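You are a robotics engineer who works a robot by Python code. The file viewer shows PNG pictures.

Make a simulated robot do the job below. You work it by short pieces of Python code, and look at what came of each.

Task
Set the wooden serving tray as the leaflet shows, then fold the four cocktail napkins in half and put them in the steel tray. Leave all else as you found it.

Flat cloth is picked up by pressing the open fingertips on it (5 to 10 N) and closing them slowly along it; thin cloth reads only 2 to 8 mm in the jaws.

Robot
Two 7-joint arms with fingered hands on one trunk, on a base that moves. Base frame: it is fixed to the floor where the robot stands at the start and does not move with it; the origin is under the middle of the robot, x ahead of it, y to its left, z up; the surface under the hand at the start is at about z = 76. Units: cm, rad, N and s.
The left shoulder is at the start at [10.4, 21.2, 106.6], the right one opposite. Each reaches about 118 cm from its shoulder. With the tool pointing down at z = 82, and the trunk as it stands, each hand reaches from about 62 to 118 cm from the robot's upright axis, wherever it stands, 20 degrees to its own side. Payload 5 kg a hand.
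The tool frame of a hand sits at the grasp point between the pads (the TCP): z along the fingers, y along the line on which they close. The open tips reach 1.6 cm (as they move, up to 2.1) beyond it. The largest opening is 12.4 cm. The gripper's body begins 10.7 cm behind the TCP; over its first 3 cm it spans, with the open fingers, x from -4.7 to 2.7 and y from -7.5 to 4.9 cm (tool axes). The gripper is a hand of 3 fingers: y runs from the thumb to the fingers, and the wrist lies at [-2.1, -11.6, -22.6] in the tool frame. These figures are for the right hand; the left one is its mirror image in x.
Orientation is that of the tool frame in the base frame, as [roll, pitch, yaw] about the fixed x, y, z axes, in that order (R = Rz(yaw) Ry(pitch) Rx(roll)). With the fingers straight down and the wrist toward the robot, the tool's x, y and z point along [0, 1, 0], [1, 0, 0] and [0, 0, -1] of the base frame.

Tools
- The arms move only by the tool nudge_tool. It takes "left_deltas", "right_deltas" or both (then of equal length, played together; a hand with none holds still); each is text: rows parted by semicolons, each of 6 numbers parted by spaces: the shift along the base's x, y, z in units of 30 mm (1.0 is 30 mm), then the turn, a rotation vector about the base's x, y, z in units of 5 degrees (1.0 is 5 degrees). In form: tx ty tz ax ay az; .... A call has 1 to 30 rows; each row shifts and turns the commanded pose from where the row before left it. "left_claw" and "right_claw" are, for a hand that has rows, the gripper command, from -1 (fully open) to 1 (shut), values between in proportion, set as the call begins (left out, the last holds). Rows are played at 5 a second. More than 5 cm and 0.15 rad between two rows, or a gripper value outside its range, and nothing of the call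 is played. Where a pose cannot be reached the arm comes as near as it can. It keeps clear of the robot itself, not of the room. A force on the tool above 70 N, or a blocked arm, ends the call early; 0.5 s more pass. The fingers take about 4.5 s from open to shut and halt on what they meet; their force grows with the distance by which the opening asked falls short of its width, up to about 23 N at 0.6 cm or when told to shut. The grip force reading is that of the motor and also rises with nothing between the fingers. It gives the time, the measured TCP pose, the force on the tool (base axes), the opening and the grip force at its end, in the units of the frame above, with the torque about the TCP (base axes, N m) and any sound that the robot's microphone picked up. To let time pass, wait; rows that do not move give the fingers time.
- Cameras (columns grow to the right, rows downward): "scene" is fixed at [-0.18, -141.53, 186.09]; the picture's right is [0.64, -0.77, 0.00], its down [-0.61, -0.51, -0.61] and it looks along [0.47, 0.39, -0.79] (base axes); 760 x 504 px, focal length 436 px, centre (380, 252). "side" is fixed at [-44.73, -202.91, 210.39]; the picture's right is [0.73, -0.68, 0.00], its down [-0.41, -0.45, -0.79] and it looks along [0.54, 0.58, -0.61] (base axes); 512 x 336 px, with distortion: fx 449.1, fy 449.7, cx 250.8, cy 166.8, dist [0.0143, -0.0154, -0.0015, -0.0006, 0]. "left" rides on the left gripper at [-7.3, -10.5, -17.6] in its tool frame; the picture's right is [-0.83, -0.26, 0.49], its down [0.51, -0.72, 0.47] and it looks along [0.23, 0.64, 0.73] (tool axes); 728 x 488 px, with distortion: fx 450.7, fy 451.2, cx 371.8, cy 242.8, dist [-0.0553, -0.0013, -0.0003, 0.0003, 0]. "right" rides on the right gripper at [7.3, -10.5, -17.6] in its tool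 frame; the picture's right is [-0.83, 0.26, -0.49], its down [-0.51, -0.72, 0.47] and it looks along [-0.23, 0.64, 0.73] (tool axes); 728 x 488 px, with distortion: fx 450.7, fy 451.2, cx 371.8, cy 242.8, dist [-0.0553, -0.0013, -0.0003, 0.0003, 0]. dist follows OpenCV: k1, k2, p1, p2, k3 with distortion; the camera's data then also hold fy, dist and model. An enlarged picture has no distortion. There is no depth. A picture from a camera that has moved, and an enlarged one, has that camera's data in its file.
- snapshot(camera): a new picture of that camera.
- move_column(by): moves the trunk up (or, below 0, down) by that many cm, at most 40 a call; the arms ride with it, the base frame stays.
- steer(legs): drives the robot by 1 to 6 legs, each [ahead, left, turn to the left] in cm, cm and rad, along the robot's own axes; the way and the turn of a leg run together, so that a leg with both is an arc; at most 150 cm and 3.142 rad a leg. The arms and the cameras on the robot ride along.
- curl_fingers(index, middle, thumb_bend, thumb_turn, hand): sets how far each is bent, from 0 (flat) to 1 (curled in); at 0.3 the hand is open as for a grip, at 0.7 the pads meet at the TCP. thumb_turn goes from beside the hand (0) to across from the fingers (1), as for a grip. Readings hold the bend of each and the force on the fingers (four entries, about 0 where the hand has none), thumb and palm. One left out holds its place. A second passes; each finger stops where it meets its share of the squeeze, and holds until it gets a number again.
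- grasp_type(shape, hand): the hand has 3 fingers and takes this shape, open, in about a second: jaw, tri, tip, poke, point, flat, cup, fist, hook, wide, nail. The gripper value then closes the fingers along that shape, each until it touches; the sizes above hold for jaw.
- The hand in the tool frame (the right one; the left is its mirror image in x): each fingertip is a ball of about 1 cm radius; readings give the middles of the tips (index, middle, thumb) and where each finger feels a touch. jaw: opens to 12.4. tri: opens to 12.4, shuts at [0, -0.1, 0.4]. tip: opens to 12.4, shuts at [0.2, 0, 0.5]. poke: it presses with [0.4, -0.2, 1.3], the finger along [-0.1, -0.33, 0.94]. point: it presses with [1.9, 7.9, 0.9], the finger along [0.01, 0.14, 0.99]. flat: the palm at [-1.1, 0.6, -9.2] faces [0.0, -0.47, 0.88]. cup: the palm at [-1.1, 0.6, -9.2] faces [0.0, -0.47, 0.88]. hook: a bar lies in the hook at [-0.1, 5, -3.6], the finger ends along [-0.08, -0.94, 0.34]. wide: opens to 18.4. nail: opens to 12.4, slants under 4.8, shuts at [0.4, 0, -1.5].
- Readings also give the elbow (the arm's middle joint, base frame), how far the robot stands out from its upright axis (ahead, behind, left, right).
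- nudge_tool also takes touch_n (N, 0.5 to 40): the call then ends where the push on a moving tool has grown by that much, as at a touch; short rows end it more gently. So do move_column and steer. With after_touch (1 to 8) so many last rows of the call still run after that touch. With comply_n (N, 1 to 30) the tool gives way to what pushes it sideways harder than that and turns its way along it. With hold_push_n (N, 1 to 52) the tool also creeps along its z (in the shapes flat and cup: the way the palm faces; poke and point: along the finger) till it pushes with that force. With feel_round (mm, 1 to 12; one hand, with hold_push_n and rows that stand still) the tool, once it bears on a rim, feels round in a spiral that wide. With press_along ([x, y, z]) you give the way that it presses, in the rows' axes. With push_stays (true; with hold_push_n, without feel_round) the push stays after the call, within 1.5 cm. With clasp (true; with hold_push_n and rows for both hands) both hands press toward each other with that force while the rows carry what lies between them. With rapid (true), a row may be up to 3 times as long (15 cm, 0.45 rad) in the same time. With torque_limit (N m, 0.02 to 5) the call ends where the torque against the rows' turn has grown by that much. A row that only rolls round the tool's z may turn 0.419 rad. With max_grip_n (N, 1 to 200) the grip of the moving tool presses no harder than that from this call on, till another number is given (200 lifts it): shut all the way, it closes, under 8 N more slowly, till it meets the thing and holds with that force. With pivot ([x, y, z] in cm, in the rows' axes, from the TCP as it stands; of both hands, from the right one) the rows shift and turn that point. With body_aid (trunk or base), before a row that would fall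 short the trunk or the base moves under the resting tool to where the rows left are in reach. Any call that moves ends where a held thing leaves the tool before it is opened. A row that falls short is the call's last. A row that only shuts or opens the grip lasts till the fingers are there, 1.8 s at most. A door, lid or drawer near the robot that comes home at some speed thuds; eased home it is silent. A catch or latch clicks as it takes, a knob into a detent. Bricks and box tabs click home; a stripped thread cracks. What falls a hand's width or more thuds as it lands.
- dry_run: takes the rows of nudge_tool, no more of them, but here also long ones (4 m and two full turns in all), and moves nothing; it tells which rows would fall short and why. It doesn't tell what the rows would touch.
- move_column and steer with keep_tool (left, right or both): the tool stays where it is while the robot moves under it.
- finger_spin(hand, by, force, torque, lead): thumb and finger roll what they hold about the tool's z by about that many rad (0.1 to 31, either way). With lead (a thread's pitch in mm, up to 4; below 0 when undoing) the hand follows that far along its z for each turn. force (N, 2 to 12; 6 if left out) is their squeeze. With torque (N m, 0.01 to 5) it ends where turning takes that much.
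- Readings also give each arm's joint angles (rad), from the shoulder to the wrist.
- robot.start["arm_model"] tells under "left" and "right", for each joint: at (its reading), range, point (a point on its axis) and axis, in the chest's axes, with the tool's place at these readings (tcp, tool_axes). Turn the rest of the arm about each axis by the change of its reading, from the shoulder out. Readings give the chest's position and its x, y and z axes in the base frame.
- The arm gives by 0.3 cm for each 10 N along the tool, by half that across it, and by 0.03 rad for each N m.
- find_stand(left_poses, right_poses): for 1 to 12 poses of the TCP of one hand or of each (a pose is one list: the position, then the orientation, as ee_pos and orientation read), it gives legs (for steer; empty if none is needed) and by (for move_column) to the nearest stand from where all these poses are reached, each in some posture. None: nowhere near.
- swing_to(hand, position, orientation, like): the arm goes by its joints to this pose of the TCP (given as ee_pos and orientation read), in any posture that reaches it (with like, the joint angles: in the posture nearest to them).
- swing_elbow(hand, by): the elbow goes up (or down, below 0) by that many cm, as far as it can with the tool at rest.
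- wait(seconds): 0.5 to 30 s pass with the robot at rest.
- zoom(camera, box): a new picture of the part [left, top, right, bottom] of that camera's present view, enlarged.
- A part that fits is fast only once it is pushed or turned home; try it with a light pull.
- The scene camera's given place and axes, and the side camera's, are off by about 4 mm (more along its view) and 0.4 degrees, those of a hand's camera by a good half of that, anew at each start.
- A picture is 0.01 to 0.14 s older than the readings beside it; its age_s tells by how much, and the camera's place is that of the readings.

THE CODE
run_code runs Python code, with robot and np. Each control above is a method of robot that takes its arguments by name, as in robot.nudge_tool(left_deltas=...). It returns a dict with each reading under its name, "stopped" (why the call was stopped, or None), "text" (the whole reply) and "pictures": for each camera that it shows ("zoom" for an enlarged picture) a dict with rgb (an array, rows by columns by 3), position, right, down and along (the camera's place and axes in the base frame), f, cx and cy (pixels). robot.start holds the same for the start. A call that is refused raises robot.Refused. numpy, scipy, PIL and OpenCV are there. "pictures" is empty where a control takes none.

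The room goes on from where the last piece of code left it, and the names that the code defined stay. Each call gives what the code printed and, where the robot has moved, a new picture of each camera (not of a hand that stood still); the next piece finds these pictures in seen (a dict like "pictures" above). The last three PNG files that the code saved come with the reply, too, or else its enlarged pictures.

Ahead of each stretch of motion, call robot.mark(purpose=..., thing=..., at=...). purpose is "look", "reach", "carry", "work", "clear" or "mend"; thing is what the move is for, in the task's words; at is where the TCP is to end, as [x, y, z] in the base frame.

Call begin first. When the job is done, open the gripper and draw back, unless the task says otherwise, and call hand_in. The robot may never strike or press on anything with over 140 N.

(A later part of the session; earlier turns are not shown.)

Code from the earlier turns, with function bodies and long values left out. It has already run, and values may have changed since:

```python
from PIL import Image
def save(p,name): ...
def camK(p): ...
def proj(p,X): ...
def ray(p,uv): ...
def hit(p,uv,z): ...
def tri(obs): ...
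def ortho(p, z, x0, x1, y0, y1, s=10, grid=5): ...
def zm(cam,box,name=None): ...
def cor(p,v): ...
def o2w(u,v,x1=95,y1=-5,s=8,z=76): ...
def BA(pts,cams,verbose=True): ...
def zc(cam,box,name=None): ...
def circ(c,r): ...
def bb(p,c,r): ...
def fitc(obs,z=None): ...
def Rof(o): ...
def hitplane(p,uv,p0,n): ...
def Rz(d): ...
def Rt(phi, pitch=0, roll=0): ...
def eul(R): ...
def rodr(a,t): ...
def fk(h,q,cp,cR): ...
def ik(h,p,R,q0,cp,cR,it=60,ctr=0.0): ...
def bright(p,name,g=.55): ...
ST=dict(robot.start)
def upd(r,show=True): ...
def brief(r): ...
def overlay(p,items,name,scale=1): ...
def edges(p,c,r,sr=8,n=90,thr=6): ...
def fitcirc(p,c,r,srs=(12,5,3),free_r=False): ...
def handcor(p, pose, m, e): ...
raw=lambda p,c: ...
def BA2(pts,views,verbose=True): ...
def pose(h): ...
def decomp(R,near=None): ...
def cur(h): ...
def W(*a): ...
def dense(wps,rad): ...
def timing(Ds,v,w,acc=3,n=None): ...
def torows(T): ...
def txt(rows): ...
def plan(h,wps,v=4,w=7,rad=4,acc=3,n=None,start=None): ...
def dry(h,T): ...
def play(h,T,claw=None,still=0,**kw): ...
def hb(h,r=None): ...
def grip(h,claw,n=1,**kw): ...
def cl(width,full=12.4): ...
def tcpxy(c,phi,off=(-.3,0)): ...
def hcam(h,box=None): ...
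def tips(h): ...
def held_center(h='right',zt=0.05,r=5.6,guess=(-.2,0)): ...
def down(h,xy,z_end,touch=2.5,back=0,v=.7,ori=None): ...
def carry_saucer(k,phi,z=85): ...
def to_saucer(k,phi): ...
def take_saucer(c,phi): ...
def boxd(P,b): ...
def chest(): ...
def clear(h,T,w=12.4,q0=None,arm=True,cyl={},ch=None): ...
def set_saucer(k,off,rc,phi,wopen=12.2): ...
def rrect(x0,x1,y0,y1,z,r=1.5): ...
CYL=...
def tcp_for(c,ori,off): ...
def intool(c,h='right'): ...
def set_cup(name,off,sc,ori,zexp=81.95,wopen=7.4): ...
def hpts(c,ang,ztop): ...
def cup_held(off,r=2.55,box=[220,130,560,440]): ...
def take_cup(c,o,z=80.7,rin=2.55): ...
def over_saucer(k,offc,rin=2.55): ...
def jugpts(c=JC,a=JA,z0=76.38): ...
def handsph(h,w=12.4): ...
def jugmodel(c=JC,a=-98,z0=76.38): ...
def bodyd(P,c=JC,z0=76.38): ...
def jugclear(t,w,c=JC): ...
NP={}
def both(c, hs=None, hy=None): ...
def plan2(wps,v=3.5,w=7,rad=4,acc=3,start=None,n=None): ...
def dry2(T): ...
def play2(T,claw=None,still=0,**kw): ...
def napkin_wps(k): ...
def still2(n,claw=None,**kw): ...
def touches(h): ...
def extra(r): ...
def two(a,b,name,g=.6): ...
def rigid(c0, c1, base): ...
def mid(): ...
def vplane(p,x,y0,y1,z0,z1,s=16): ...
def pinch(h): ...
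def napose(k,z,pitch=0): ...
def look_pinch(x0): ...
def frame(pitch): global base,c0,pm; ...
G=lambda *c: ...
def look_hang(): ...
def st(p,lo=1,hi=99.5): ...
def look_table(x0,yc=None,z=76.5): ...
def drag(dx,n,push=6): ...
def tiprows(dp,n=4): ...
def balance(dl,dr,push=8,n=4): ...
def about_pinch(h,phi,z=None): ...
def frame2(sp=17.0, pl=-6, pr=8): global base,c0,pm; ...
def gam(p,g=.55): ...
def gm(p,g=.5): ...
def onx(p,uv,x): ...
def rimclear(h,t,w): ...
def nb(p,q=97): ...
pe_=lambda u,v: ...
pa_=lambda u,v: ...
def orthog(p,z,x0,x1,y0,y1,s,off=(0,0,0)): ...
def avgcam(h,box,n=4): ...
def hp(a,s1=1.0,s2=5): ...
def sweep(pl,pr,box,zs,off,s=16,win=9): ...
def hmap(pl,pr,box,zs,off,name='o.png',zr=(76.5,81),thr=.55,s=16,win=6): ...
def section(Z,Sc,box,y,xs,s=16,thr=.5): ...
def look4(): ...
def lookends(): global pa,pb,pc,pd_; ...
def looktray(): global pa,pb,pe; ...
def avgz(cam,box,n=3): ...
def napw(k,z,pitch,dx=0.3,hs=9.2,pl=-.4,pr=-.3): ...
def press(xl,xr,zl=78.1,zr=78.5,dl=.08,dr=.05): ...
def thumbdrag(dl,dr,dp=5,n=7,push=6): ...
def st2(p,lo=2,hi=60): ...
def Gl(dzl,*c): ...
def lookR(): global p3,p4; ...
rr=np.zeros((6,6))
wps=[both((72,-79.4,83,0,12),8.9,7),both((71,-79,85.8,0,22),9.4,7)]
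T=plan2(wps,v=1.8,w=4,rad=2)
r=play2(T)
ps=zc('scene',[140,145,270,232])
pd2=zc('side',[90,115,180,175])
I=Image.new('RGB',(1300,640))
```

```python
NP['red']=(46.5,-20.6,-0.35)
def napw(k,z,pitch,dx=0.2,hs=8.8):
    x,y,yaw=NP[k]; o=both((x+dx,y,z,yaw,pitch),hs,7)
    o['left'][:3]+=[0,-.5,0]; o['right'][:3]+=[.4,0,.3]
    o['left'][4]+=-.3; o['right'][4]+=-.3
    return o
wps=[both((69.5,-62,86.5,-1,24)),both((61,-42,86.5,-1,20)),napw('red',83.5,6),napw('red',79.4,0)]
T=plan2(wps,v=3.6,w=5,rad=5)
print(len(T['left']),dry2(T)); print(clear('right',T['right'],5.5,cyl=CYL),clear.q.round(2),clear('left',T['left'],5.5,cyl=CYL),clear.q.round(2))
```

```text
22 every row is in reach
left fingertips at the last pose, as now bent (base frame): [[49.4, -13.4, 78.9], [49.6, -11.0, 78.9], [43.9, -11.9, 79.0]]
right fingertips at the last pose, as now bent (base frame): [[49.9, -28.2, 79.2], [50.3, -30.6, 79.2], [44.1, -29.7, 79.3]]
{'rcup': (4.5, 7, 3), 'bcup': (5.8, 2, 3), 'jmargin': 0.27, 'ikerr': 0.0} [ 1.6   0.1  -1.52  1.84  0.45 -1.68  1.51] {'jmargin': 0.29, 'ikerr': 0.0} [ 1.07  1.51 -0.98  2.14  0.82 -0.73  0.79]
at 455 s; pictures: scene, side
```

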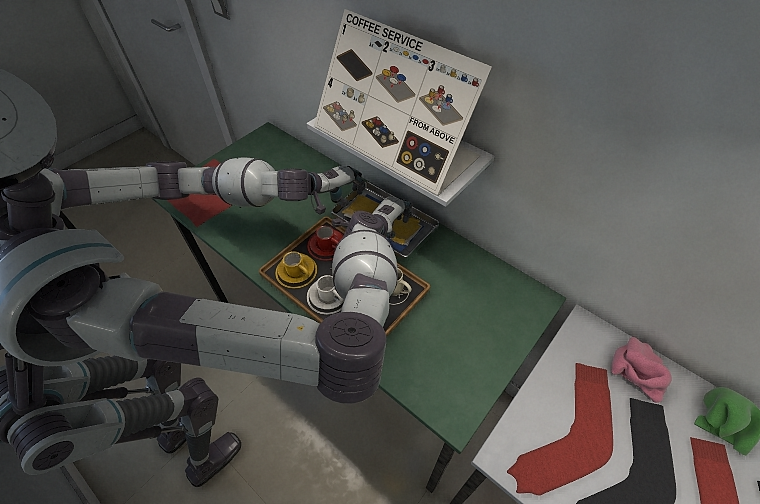

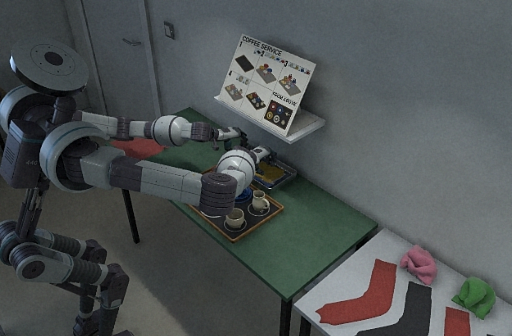

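```python
robot.mark(purpose='reach',thing='red napkin',at=[46.8,-20.8,79.4])
r=play2(T,claw=cl(5.6))
print(tips('left'),tips('right'),ST['left_elbow'],ST['right_elbow'])
look_table(29)
pt=zc('scene',[310,160,460,270],'s.png')
```

```text
t=460.2 left [46.71, -12.34, 79.39, -7.32, -0.49, 0.34] F [-0.2, 0.3, 0.3] w 5.24 gf 0.1 ff [0.1, 0.0, 0.2, 0.0, 0.0, 0.1] stop: None
t=460.2 right [47.13, -29.36, 79.67, 6.49, -0.26, -0.17] F [0.6, 0.4, -0.3] w 5.44 gf 0.0 ff [0.0, 0.1, 0.0, 0.0, 0.0, 0.0] stop: None
[[ 50.39459322 -13.59596821  78.74253058]
 [ 50.73755518 -11.25156056  78.91639802]
 [ 43.00357036 -11.81085894  78.98245971]] [[ 50.75932143 -28.19402628  79.18058069]
 [ 51.14267105 -30.50565951  79.13705032]
 [ 43.24784808 -29.84280201  79.2780833 ]] [0.69, 13.89, 117.0] [42.2, -76.3, 106.89]
at 460 s; pictures: scene, right, left, side, c.png, s.png
```

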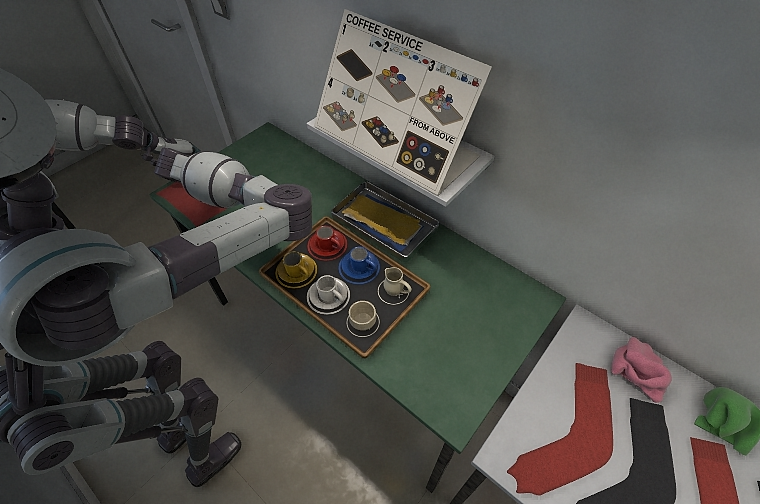

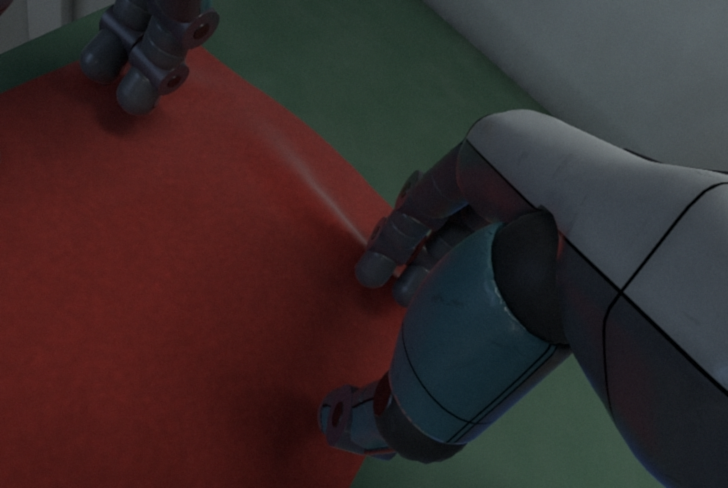

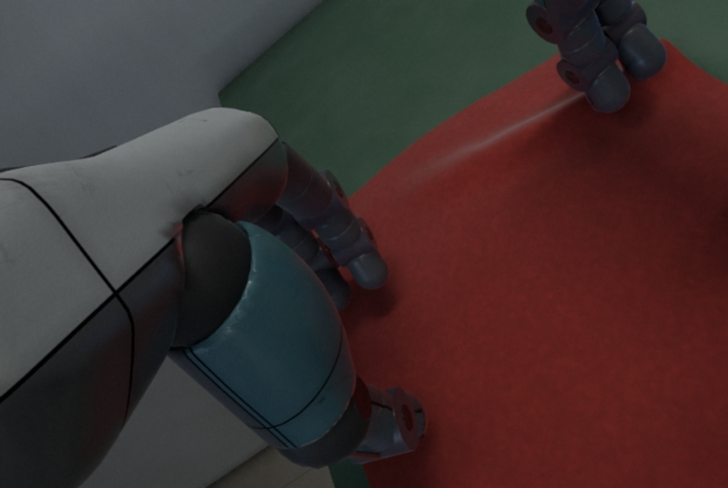

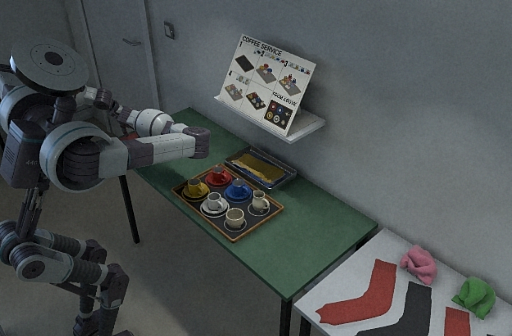

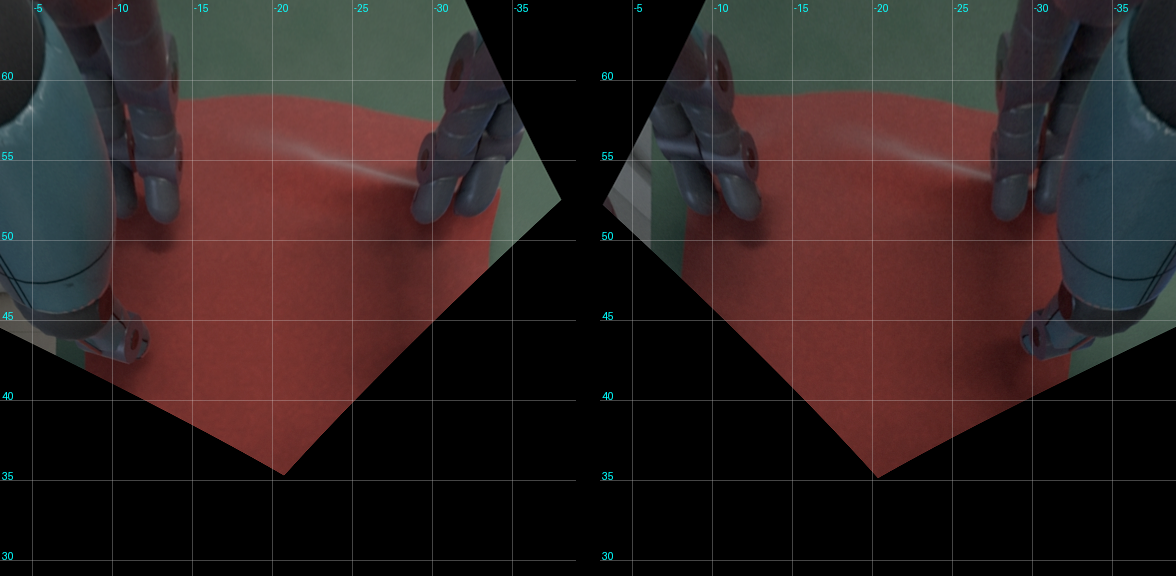

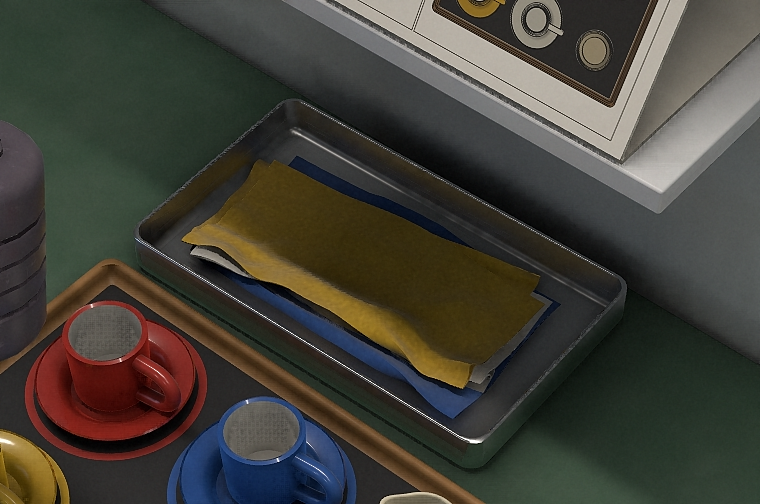

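```python
tg={'left':cur('left')+[0,.15,-.95,0,.2,-.3],'right':cur('right')+[-.15,0,-.9,0,0.05,.1]}
T=plan2([tg],v=.6,w=2,rad=1,n=3)
rows={h:np.r_[torows(T[h]),np.zeros((8,6))] for h in T}
r=upd(robot.nudge_tool(left_deltas=txt(rows['left']),right_deltas=txt(rows['right']),hold_push_n=8),False); hb('left'); hb('right',r); extra(r)
print(ST['left_wrist_torque'],ST['right_wrist_torque']); print(tips('left'),tips('right'))
```

```text
t=462.9 left [46.76, -12.2, 77.53, -7.21, 0.15, -0.0] F [1.1, 0.9, 7.6] w 5.6 gf 0.0 ff [0.2, 0.0, 0.0, 0.0, 3.5, 0.0] stop: None
t=462.9 right [46.99, -29.37, 77.75, 6.43, 0.02, 0.29] F [0.8, -0.7, 7.2] w 5.64 gf 0.0 ff [1.4, 0.0, 0.0, 0.1, 0.2, 0.0] stop: None
['left_mean force: [0.73, 0.77, 7.23]', 'left_touch: [-, -, [-0.49, -4.32, 1.58]]', 'right_mean force: [0.67, -0.57, 7.12]', 'right_touch: [[1.44, 3.86, 1.56], -, -]']
[-0.08, 0.15, 0.01] [0.05, -0.13, 0.0]
[[ 50.33404447 -13.59947536  76.99964648]
 [ 50.63152565 -11.08694494  77.03959449]
 [ 42.90661888 -11.67236696  77.1899157 ]] [[ 50.5327221  -28.03263658  77.29615071]
 [ 50.99136161 -30.40597784  77.24417866]
 [ 43.10900152 -29.84548062  77.33821246]]
at 463 s; pictures: scene, right, left, side
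```

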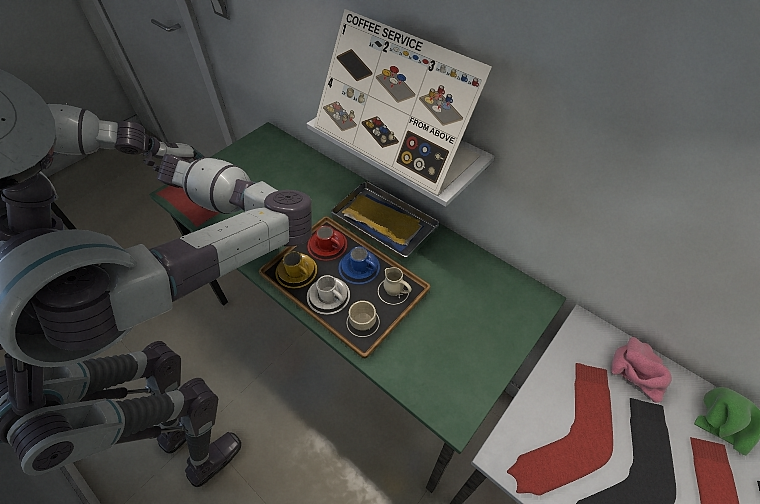

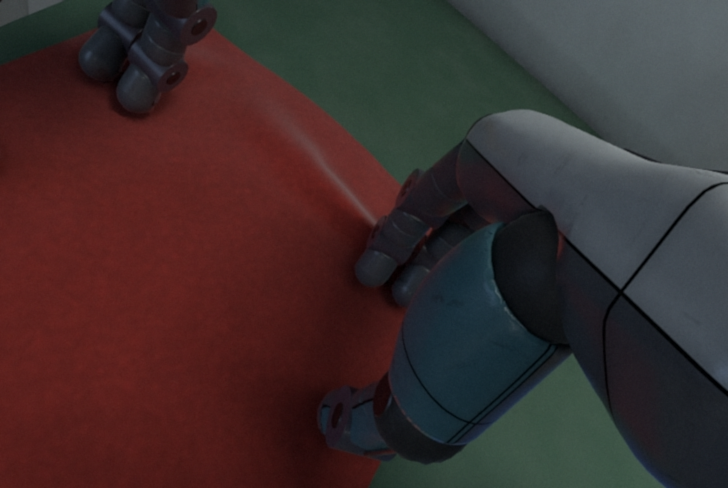

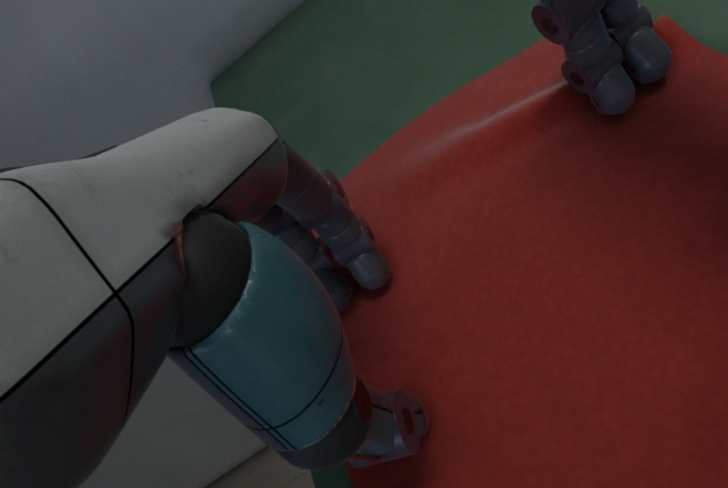

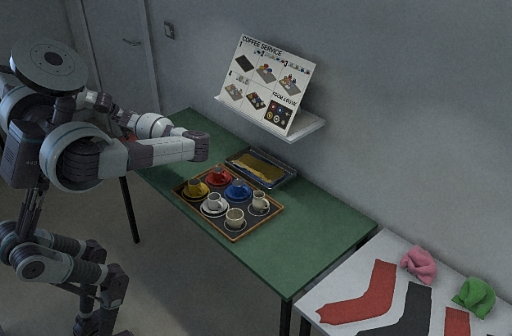

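```python
r=upd(robot.nudge_tool(left_deltas=txt(tiprows(-.3,10)),right_deltas=txt(tiprows(.2,10)),left_claw=1.0,right_claw=1.0,hold_push_n=8),False); hb('left'); hb('right',r); extra(r); print(ST['left_wrist_torque'],ST['right_wrist_torque'])
look4(); look_table(29); print(tips('left'),tips('right'))
```

```text
t=465.4 left [46.63, -12.21, 77.57, -7.32, -0.49, -0.11] F [-3.8, 0.1, 7.8] w 1.56 gf 20.8 ff [0.0, 0.0, 0.1, 0.1, 3.1, 0.1] stop: None
t=465.4 right [46.82, -29.37, 77.78, 6.49, -0.38, 0.29] F [-2.1, -0.3, 7.6] w 2.12 gf 0.0 ff [0.0, 0.0, 0.1, 0.0, 3.2, 0.1] stop: None
['left_mean force: [-0.97, 0.03, 8.48]', 'left_touch: [-, -, [-0.54, -2.79, 1.66]]', 'right_mean force: [2.2, 0.43, 8.0]', 'right_touch: [-, -, [0.53, -2.23, 1.69]]']
[-0.04, 0.26, -0.01] [0.04, 0.21, 0.02]
[[ 49.08052174 -13.42335333  76.99954675]
 [ 47.22106574 -10.71416222  77.05346284]
 [ 44.28774612 -11.97036797  77.15032957]] [[ 49.16087329 -28.21535965  77.2182012 ]
 [ 49.4057566  -30.5428662   77.26663105]
 [ 45.12652162 -29.55020846  77.33127304]]
at 466 s; pictures: scene, right, left, side, a.png, c.png
```

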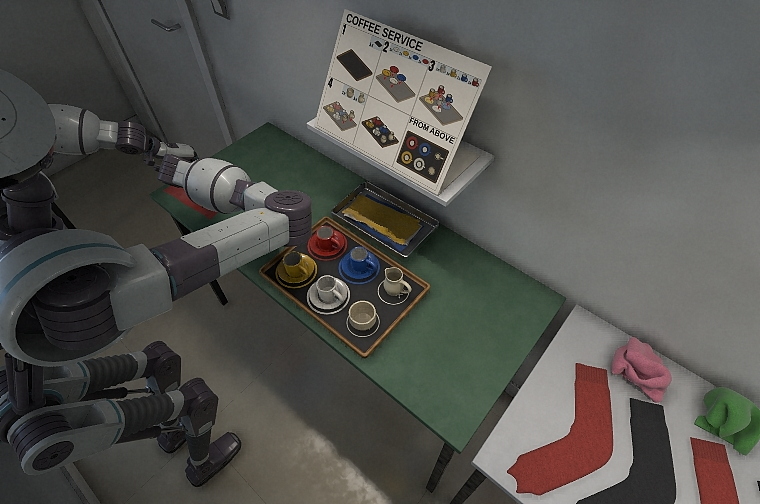

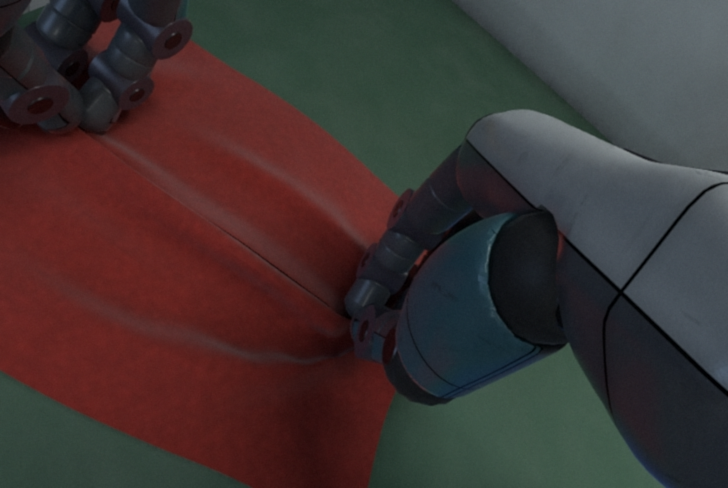

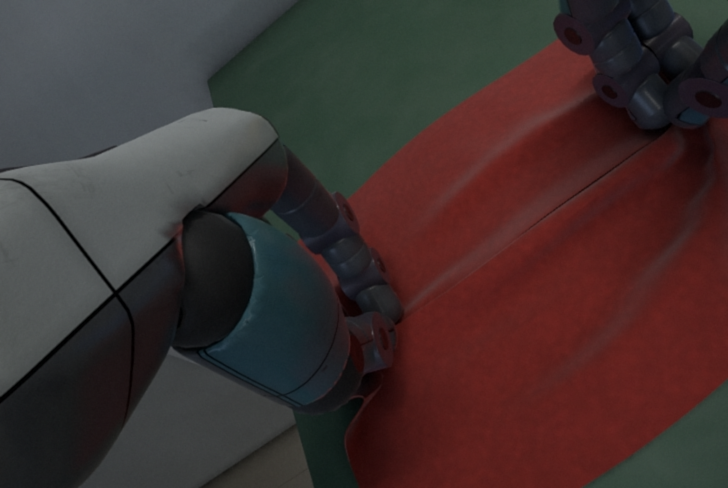

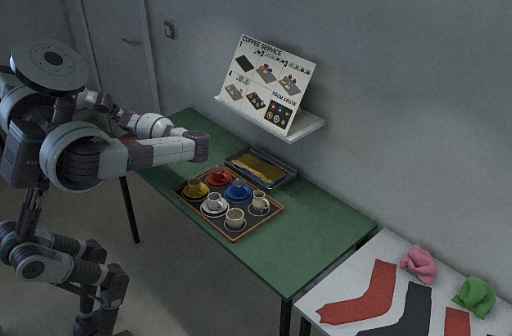

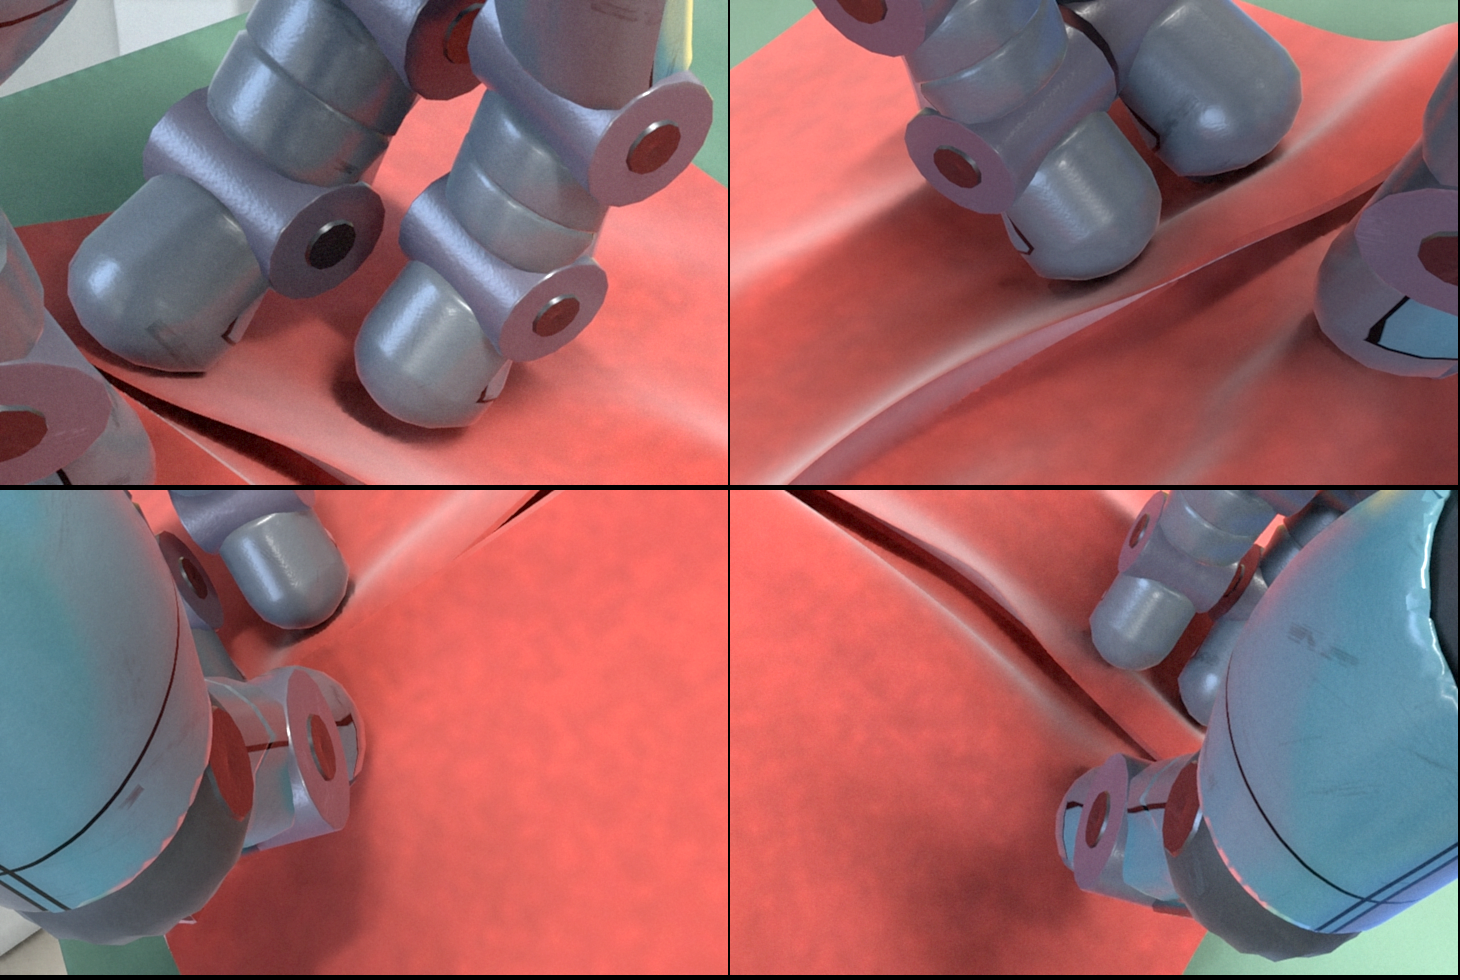

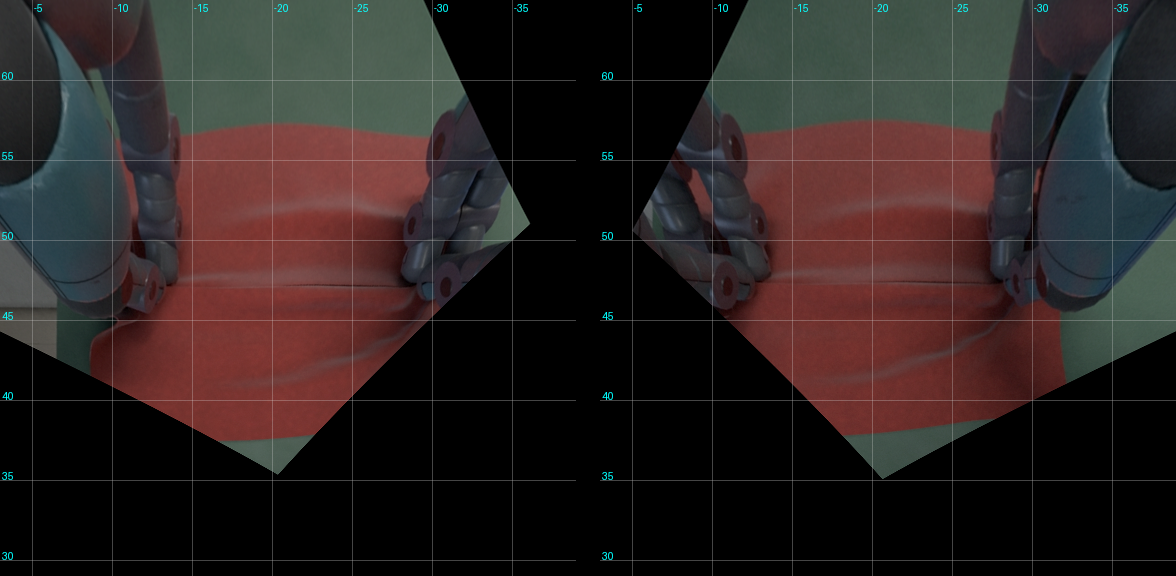

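```python
r=upd(robot.wait(seconds=.5),False); hb('left'); hb('right',r); extra(r)
look4(); look_table(29); print(tips('left'),tips('right'),ST['left_bend'],ST['right_bend'])
```

```text
t=467.1 left [46.74, -12.16, 77.39, -7.32, -0.21, -0.11] F [-0.6, 0.2, 3.8] w 0.2 gf 23.4 ff [0.0, 0.0, 0.1, 0.0, 0.0, 0.0] stop: None
t=467.1 right [46.96, -29.32, 77.67, 6.49, -0.32, 0.29] F [1.4, 1.2, 5.2] w 0.88 gf 22.4 ff [0.0, 0.1, 0.0, 0.0, 0.1, 0.0] stop: None
['left_mean force: [-0.45, 0.7, 3.83]', 'right_mean force: [1.06, 0.53, 4.82]']
[[ 48.00313139 -13.06912666  77.02656113]
 [ 46.42707236 -10.66823191  77.2489175 ]
 [ 46.74384119 -12.29125984  77.54018688]] [[ 48.30980014 -28.37006292  77.39584838]
 [ 48.35006169 -30.76074359  77.375235  ]
 [ 47.22852584 -29.19928742  77.74888183]] [0.7, 0.73, 0.72, 1.0] [0.68, 0.69, 0.76, 1.0]
at 467 s; pictures: scene, right, side, a.png, c.png
```

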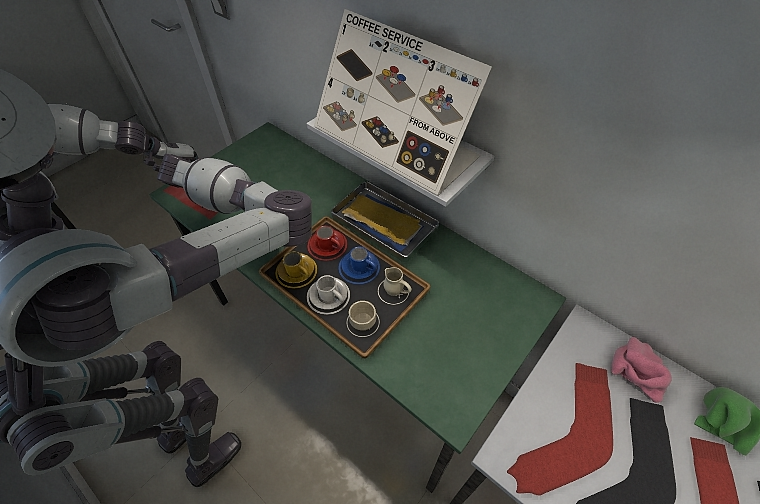

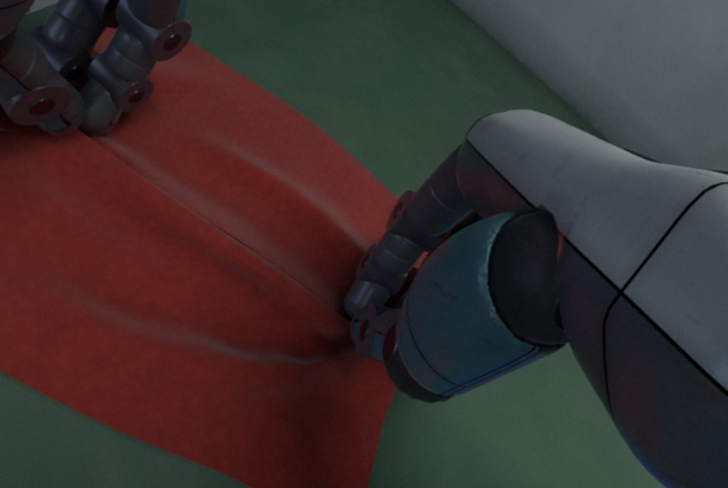

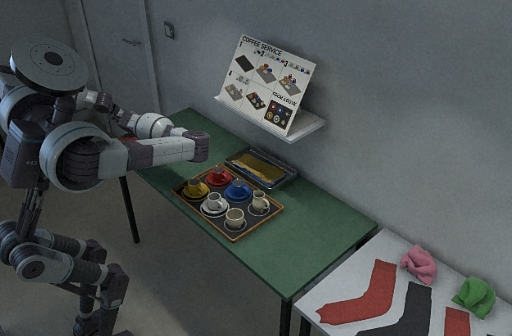

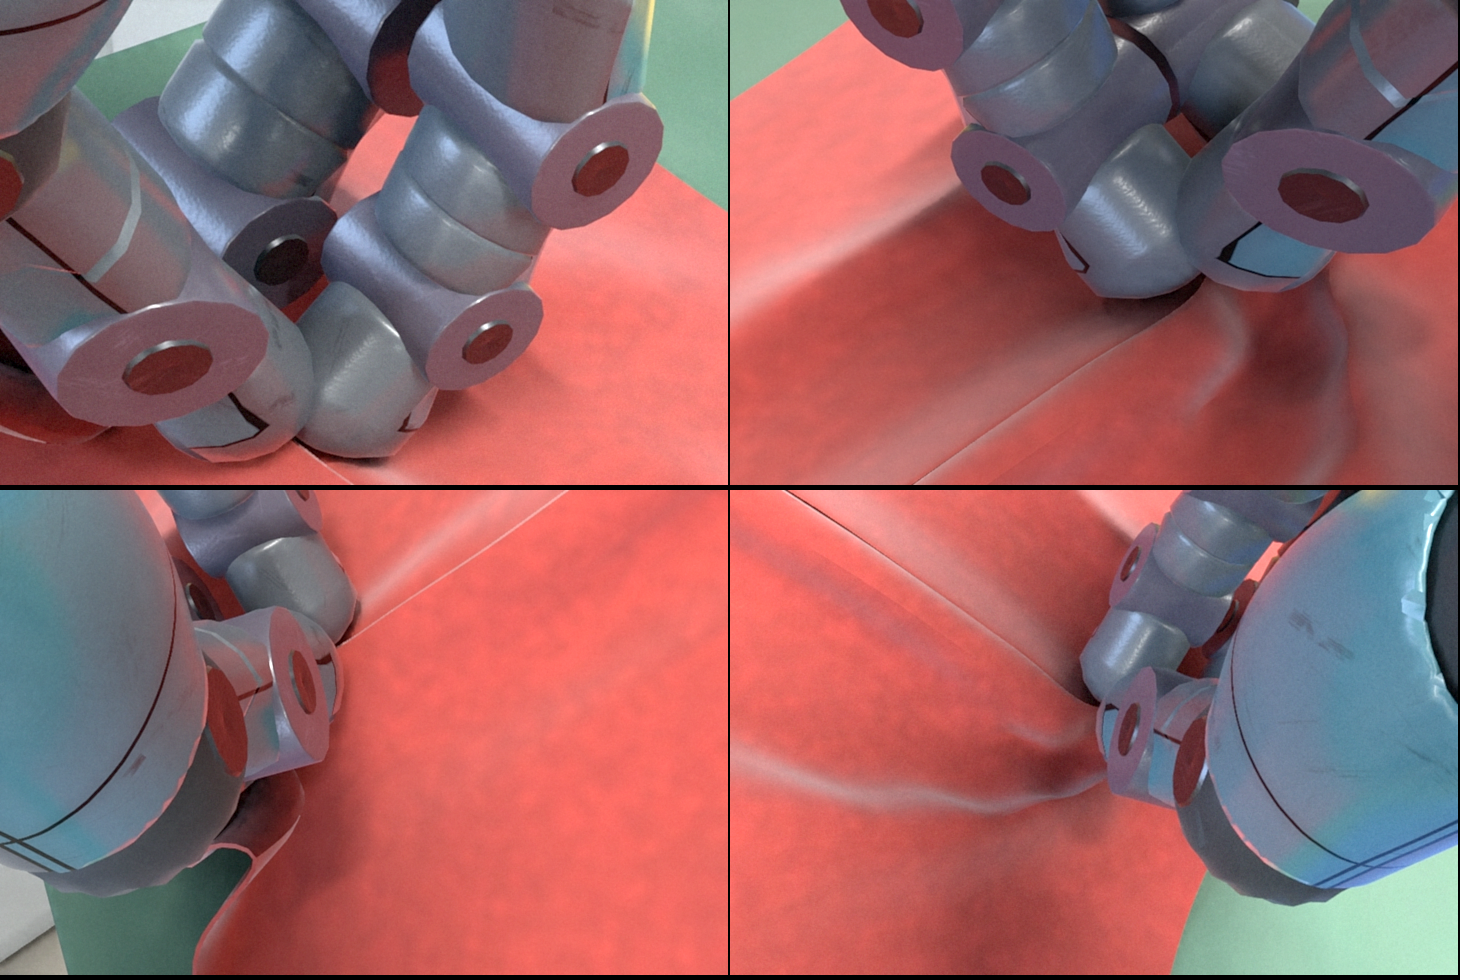

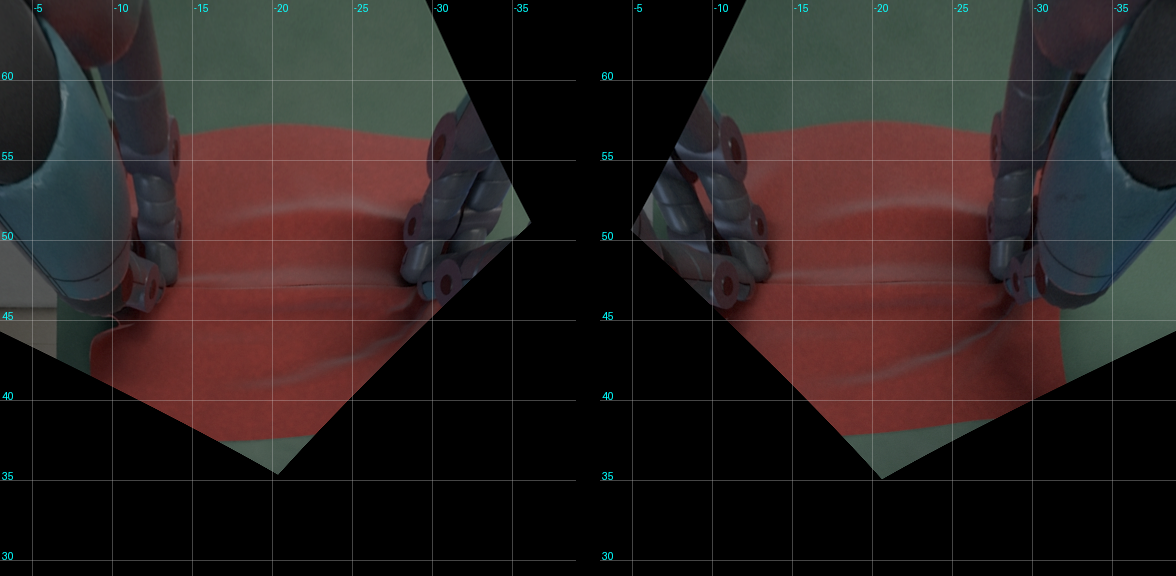

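```python
robot.mark(purpose='work',thing='red napkin',at=[46.9,-20.8,81.5])
L0=cur('left'); R0=cur('right')
wps=[{'left':L0+[0.2,0,4.1,0,4,0],'right':R0+[-.1,0,4.0,0,4,0]}]
T=plan2(wps,v=.8,w=3,rad=1)
r=play2(T)
look4(); look_table(29); print(pinch('left'),pinch('right'))
```

```text
t=468.8 left [46.89, -12.13, 80.78, -7.32, 3.3, -0.0] F [-0.2, 0.6, -0.1] w 0.28 gf 20.3 ff [0.1, 0.0, 0.1, 0.0, 0.0, 0.1] stop: None
t=468.8 right [46.86, -29.37, 80.83, 6.6, 3.13, 0.0] F [0.4, 0.2, -0.6] w 0.84 gf 22.5 ff [0.0, 0.0, 0.1, 0.0, 0.0, 0.0] stop: stopped in row 7 (left hand): the held thing left the tool; the commanded pose is now the measured one
[ 47.53675428 -12.68697003  80.67082908] [ 47.73778656 -28.74998949  80.79641824]
at 469 s; pictures: scene, right, left, side, a.png, c.png
```

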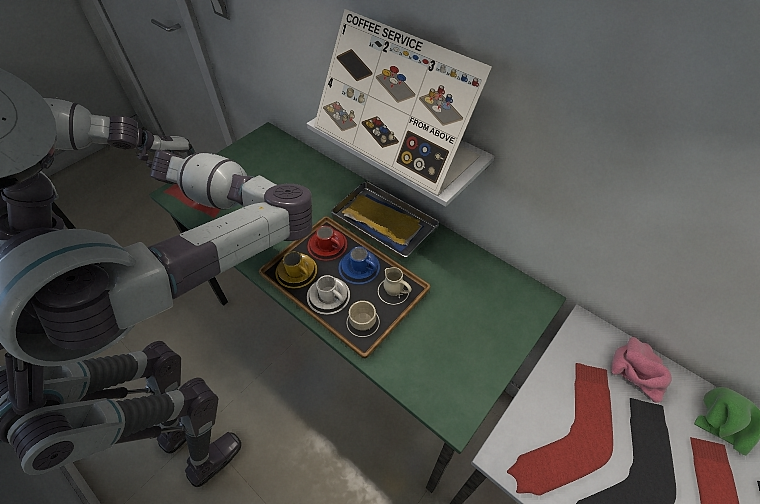

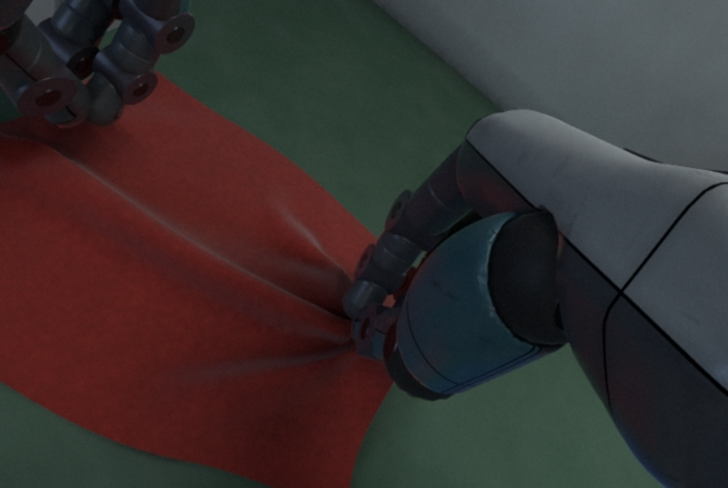

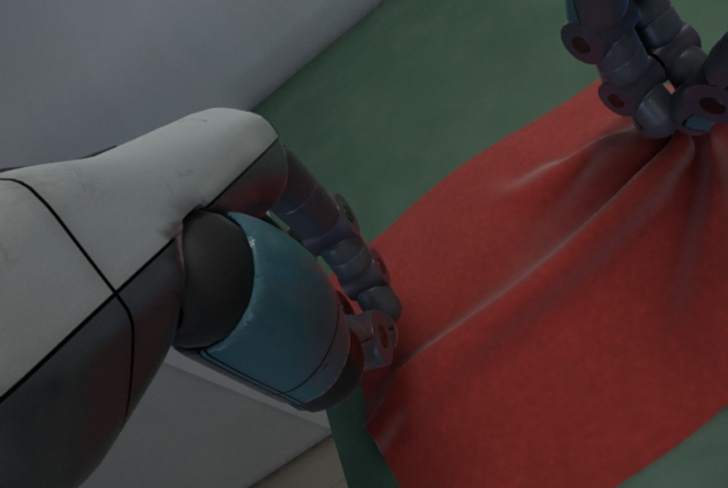

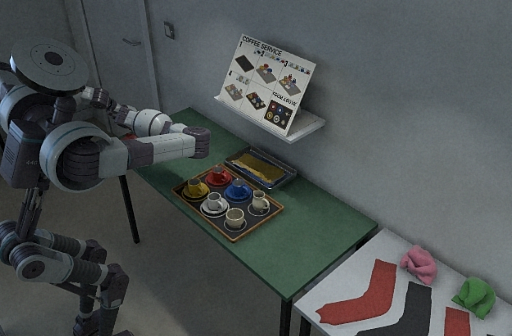

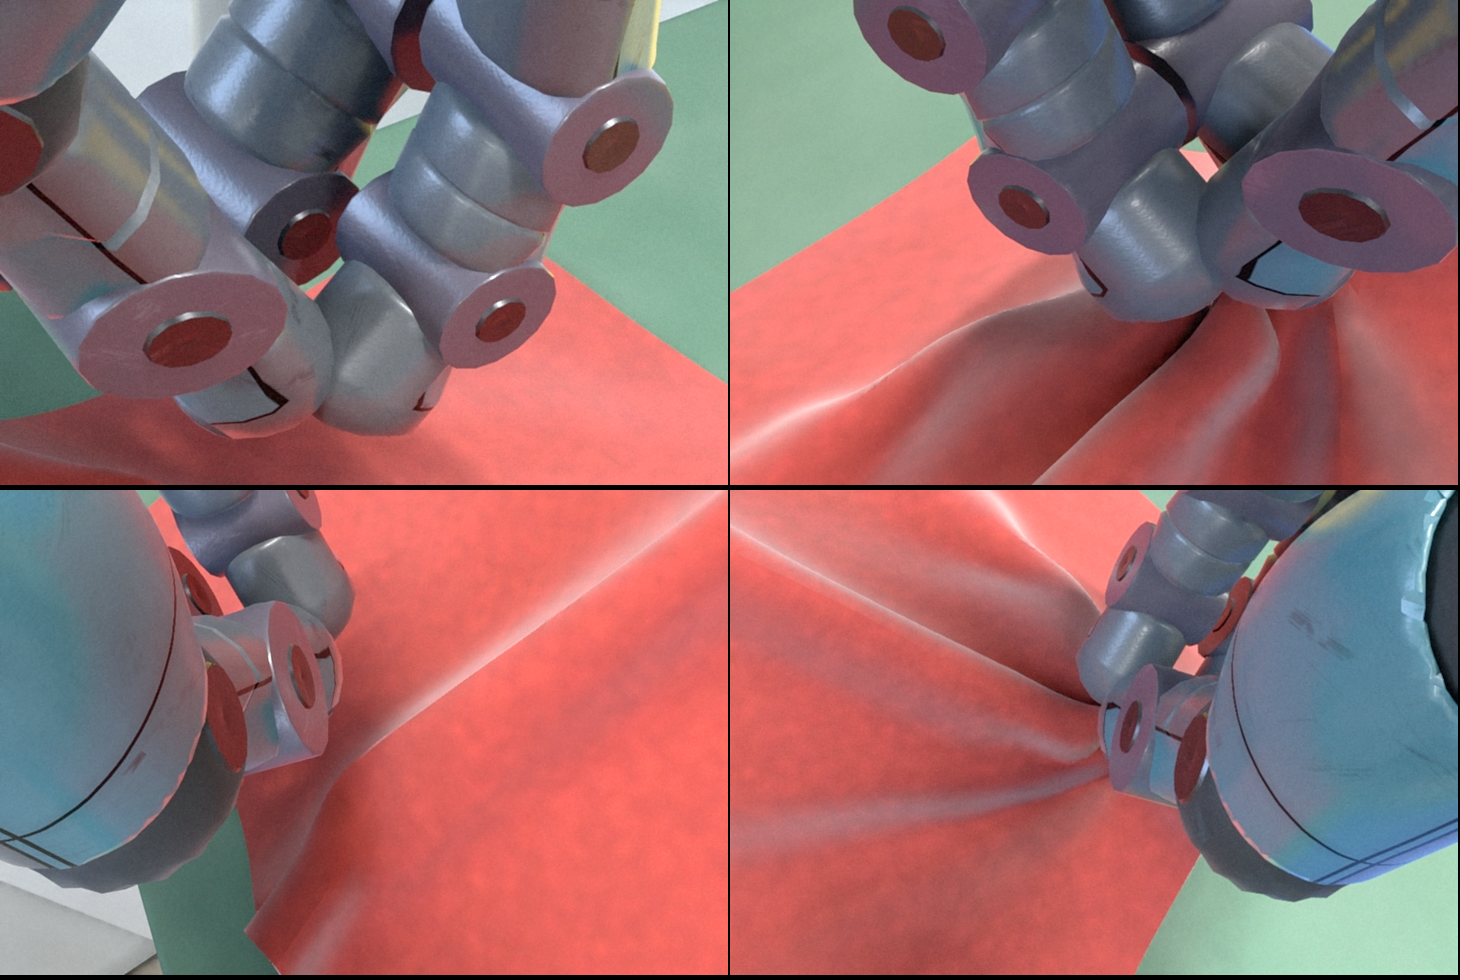

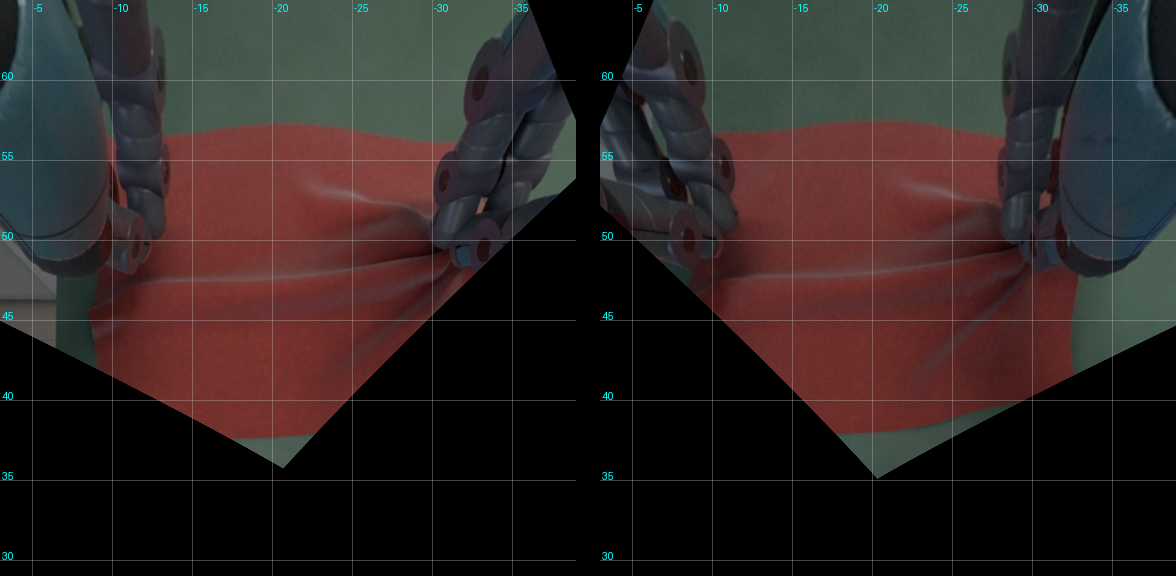

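```python
pl=avgcam('left',[340,200,640,480],3); pr=avgcam('right',[0,90,240,300],3)
box=(40,54,-22,-8)
best=[]
for ox in np.arange(-.6,.11,.1):
    Z,Sc=sweep(pl,pr,(50,55,-20,-15),np.arange(75.5,77.6,.1),(ox,-.5,0),s=12,win=7); best.append((round(ox,1),round(float(np.nanmean(Sc)),3),round(float(np.median(Z)),2)))
print(best); ox=max(best,key=lambda b:b[1])[0]
Z,Sc=hmap(pl,pr,box,np.arange(75.8,80.5,.1),(ox,-.5,0),zr=(76,80),win=4)
for y in(-12.5,-14,-16,-19): print(y,section(Z,Sc,box,y,np.arange(42,51.1,.5)))
I=Image.new('RGB',(1460,490)); I.paste(nb(pl),(0,0)); I.paste(nb(pr),(730,0)); I.save('a.png')
```

```text
[(np.float64(-0.6), 0.18, 76.3), (np.float64(-0.5), 0.303, 76.1), (np.float64(-0.4), 0.585, 76.2), (np.float64(-0.3), 0.854, 76.2), (np.float64(-0.2), 0.912, 76.3), (np.float64(-0.1), 0.715, 76.3), (np.float64(-0.0), 0.419, 76.4), (np.float64(0.1), 0.207, 76.5)]
-12.5 42:- 42.5:- 43:76.0 43.5:76.0 44:76.2 44.5:76.2 45:76.2 45.5:77.4 46:77.5 46.5:77.5 47:77.2 47.5:76.9 48:76.6 48.5:76.1 49:75.8 49.5:76.1 50:76.2 50.5:- 51:76.5
-14 42:76.1 42.5:76.1 43:76.2 43.5:75.9 44:76.1 44.5:76.1 45:76.0 45.5:77.1 46:77.7 46.5:78.4 47:78.1 47.5:77.6 48:76.8 48.5:76.4 49:76.0 49.5:76.1 50:76.3 50.5:76.3 51:76.2
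-16 42:76.0 42.5:76.2 43:76.2 43.5:76.1 44:76.2 44.5:76.3 45:76.5 45.5:79.9 46:79.3 46.5:78.6 47:78.1 47.5:77.6 48:76.8 48.5:76.5 49:76.2 49.5:76.2 50:76.2 50.5:76.3 51:76.2
-19 42:- 42.5:- 43:- 43.5:76.2 44:76.3 44.5:76.6 45:76.9 45.5:78.4 46:79.5 46.5:78.6 47:78.3 47.5:77.6 48:76.8 48.5:76.6 49:76.3 49.5:76.2 50:76.3 50.5:76.2 51:76.3
at 469 s; pictures: o.png, a.png
```

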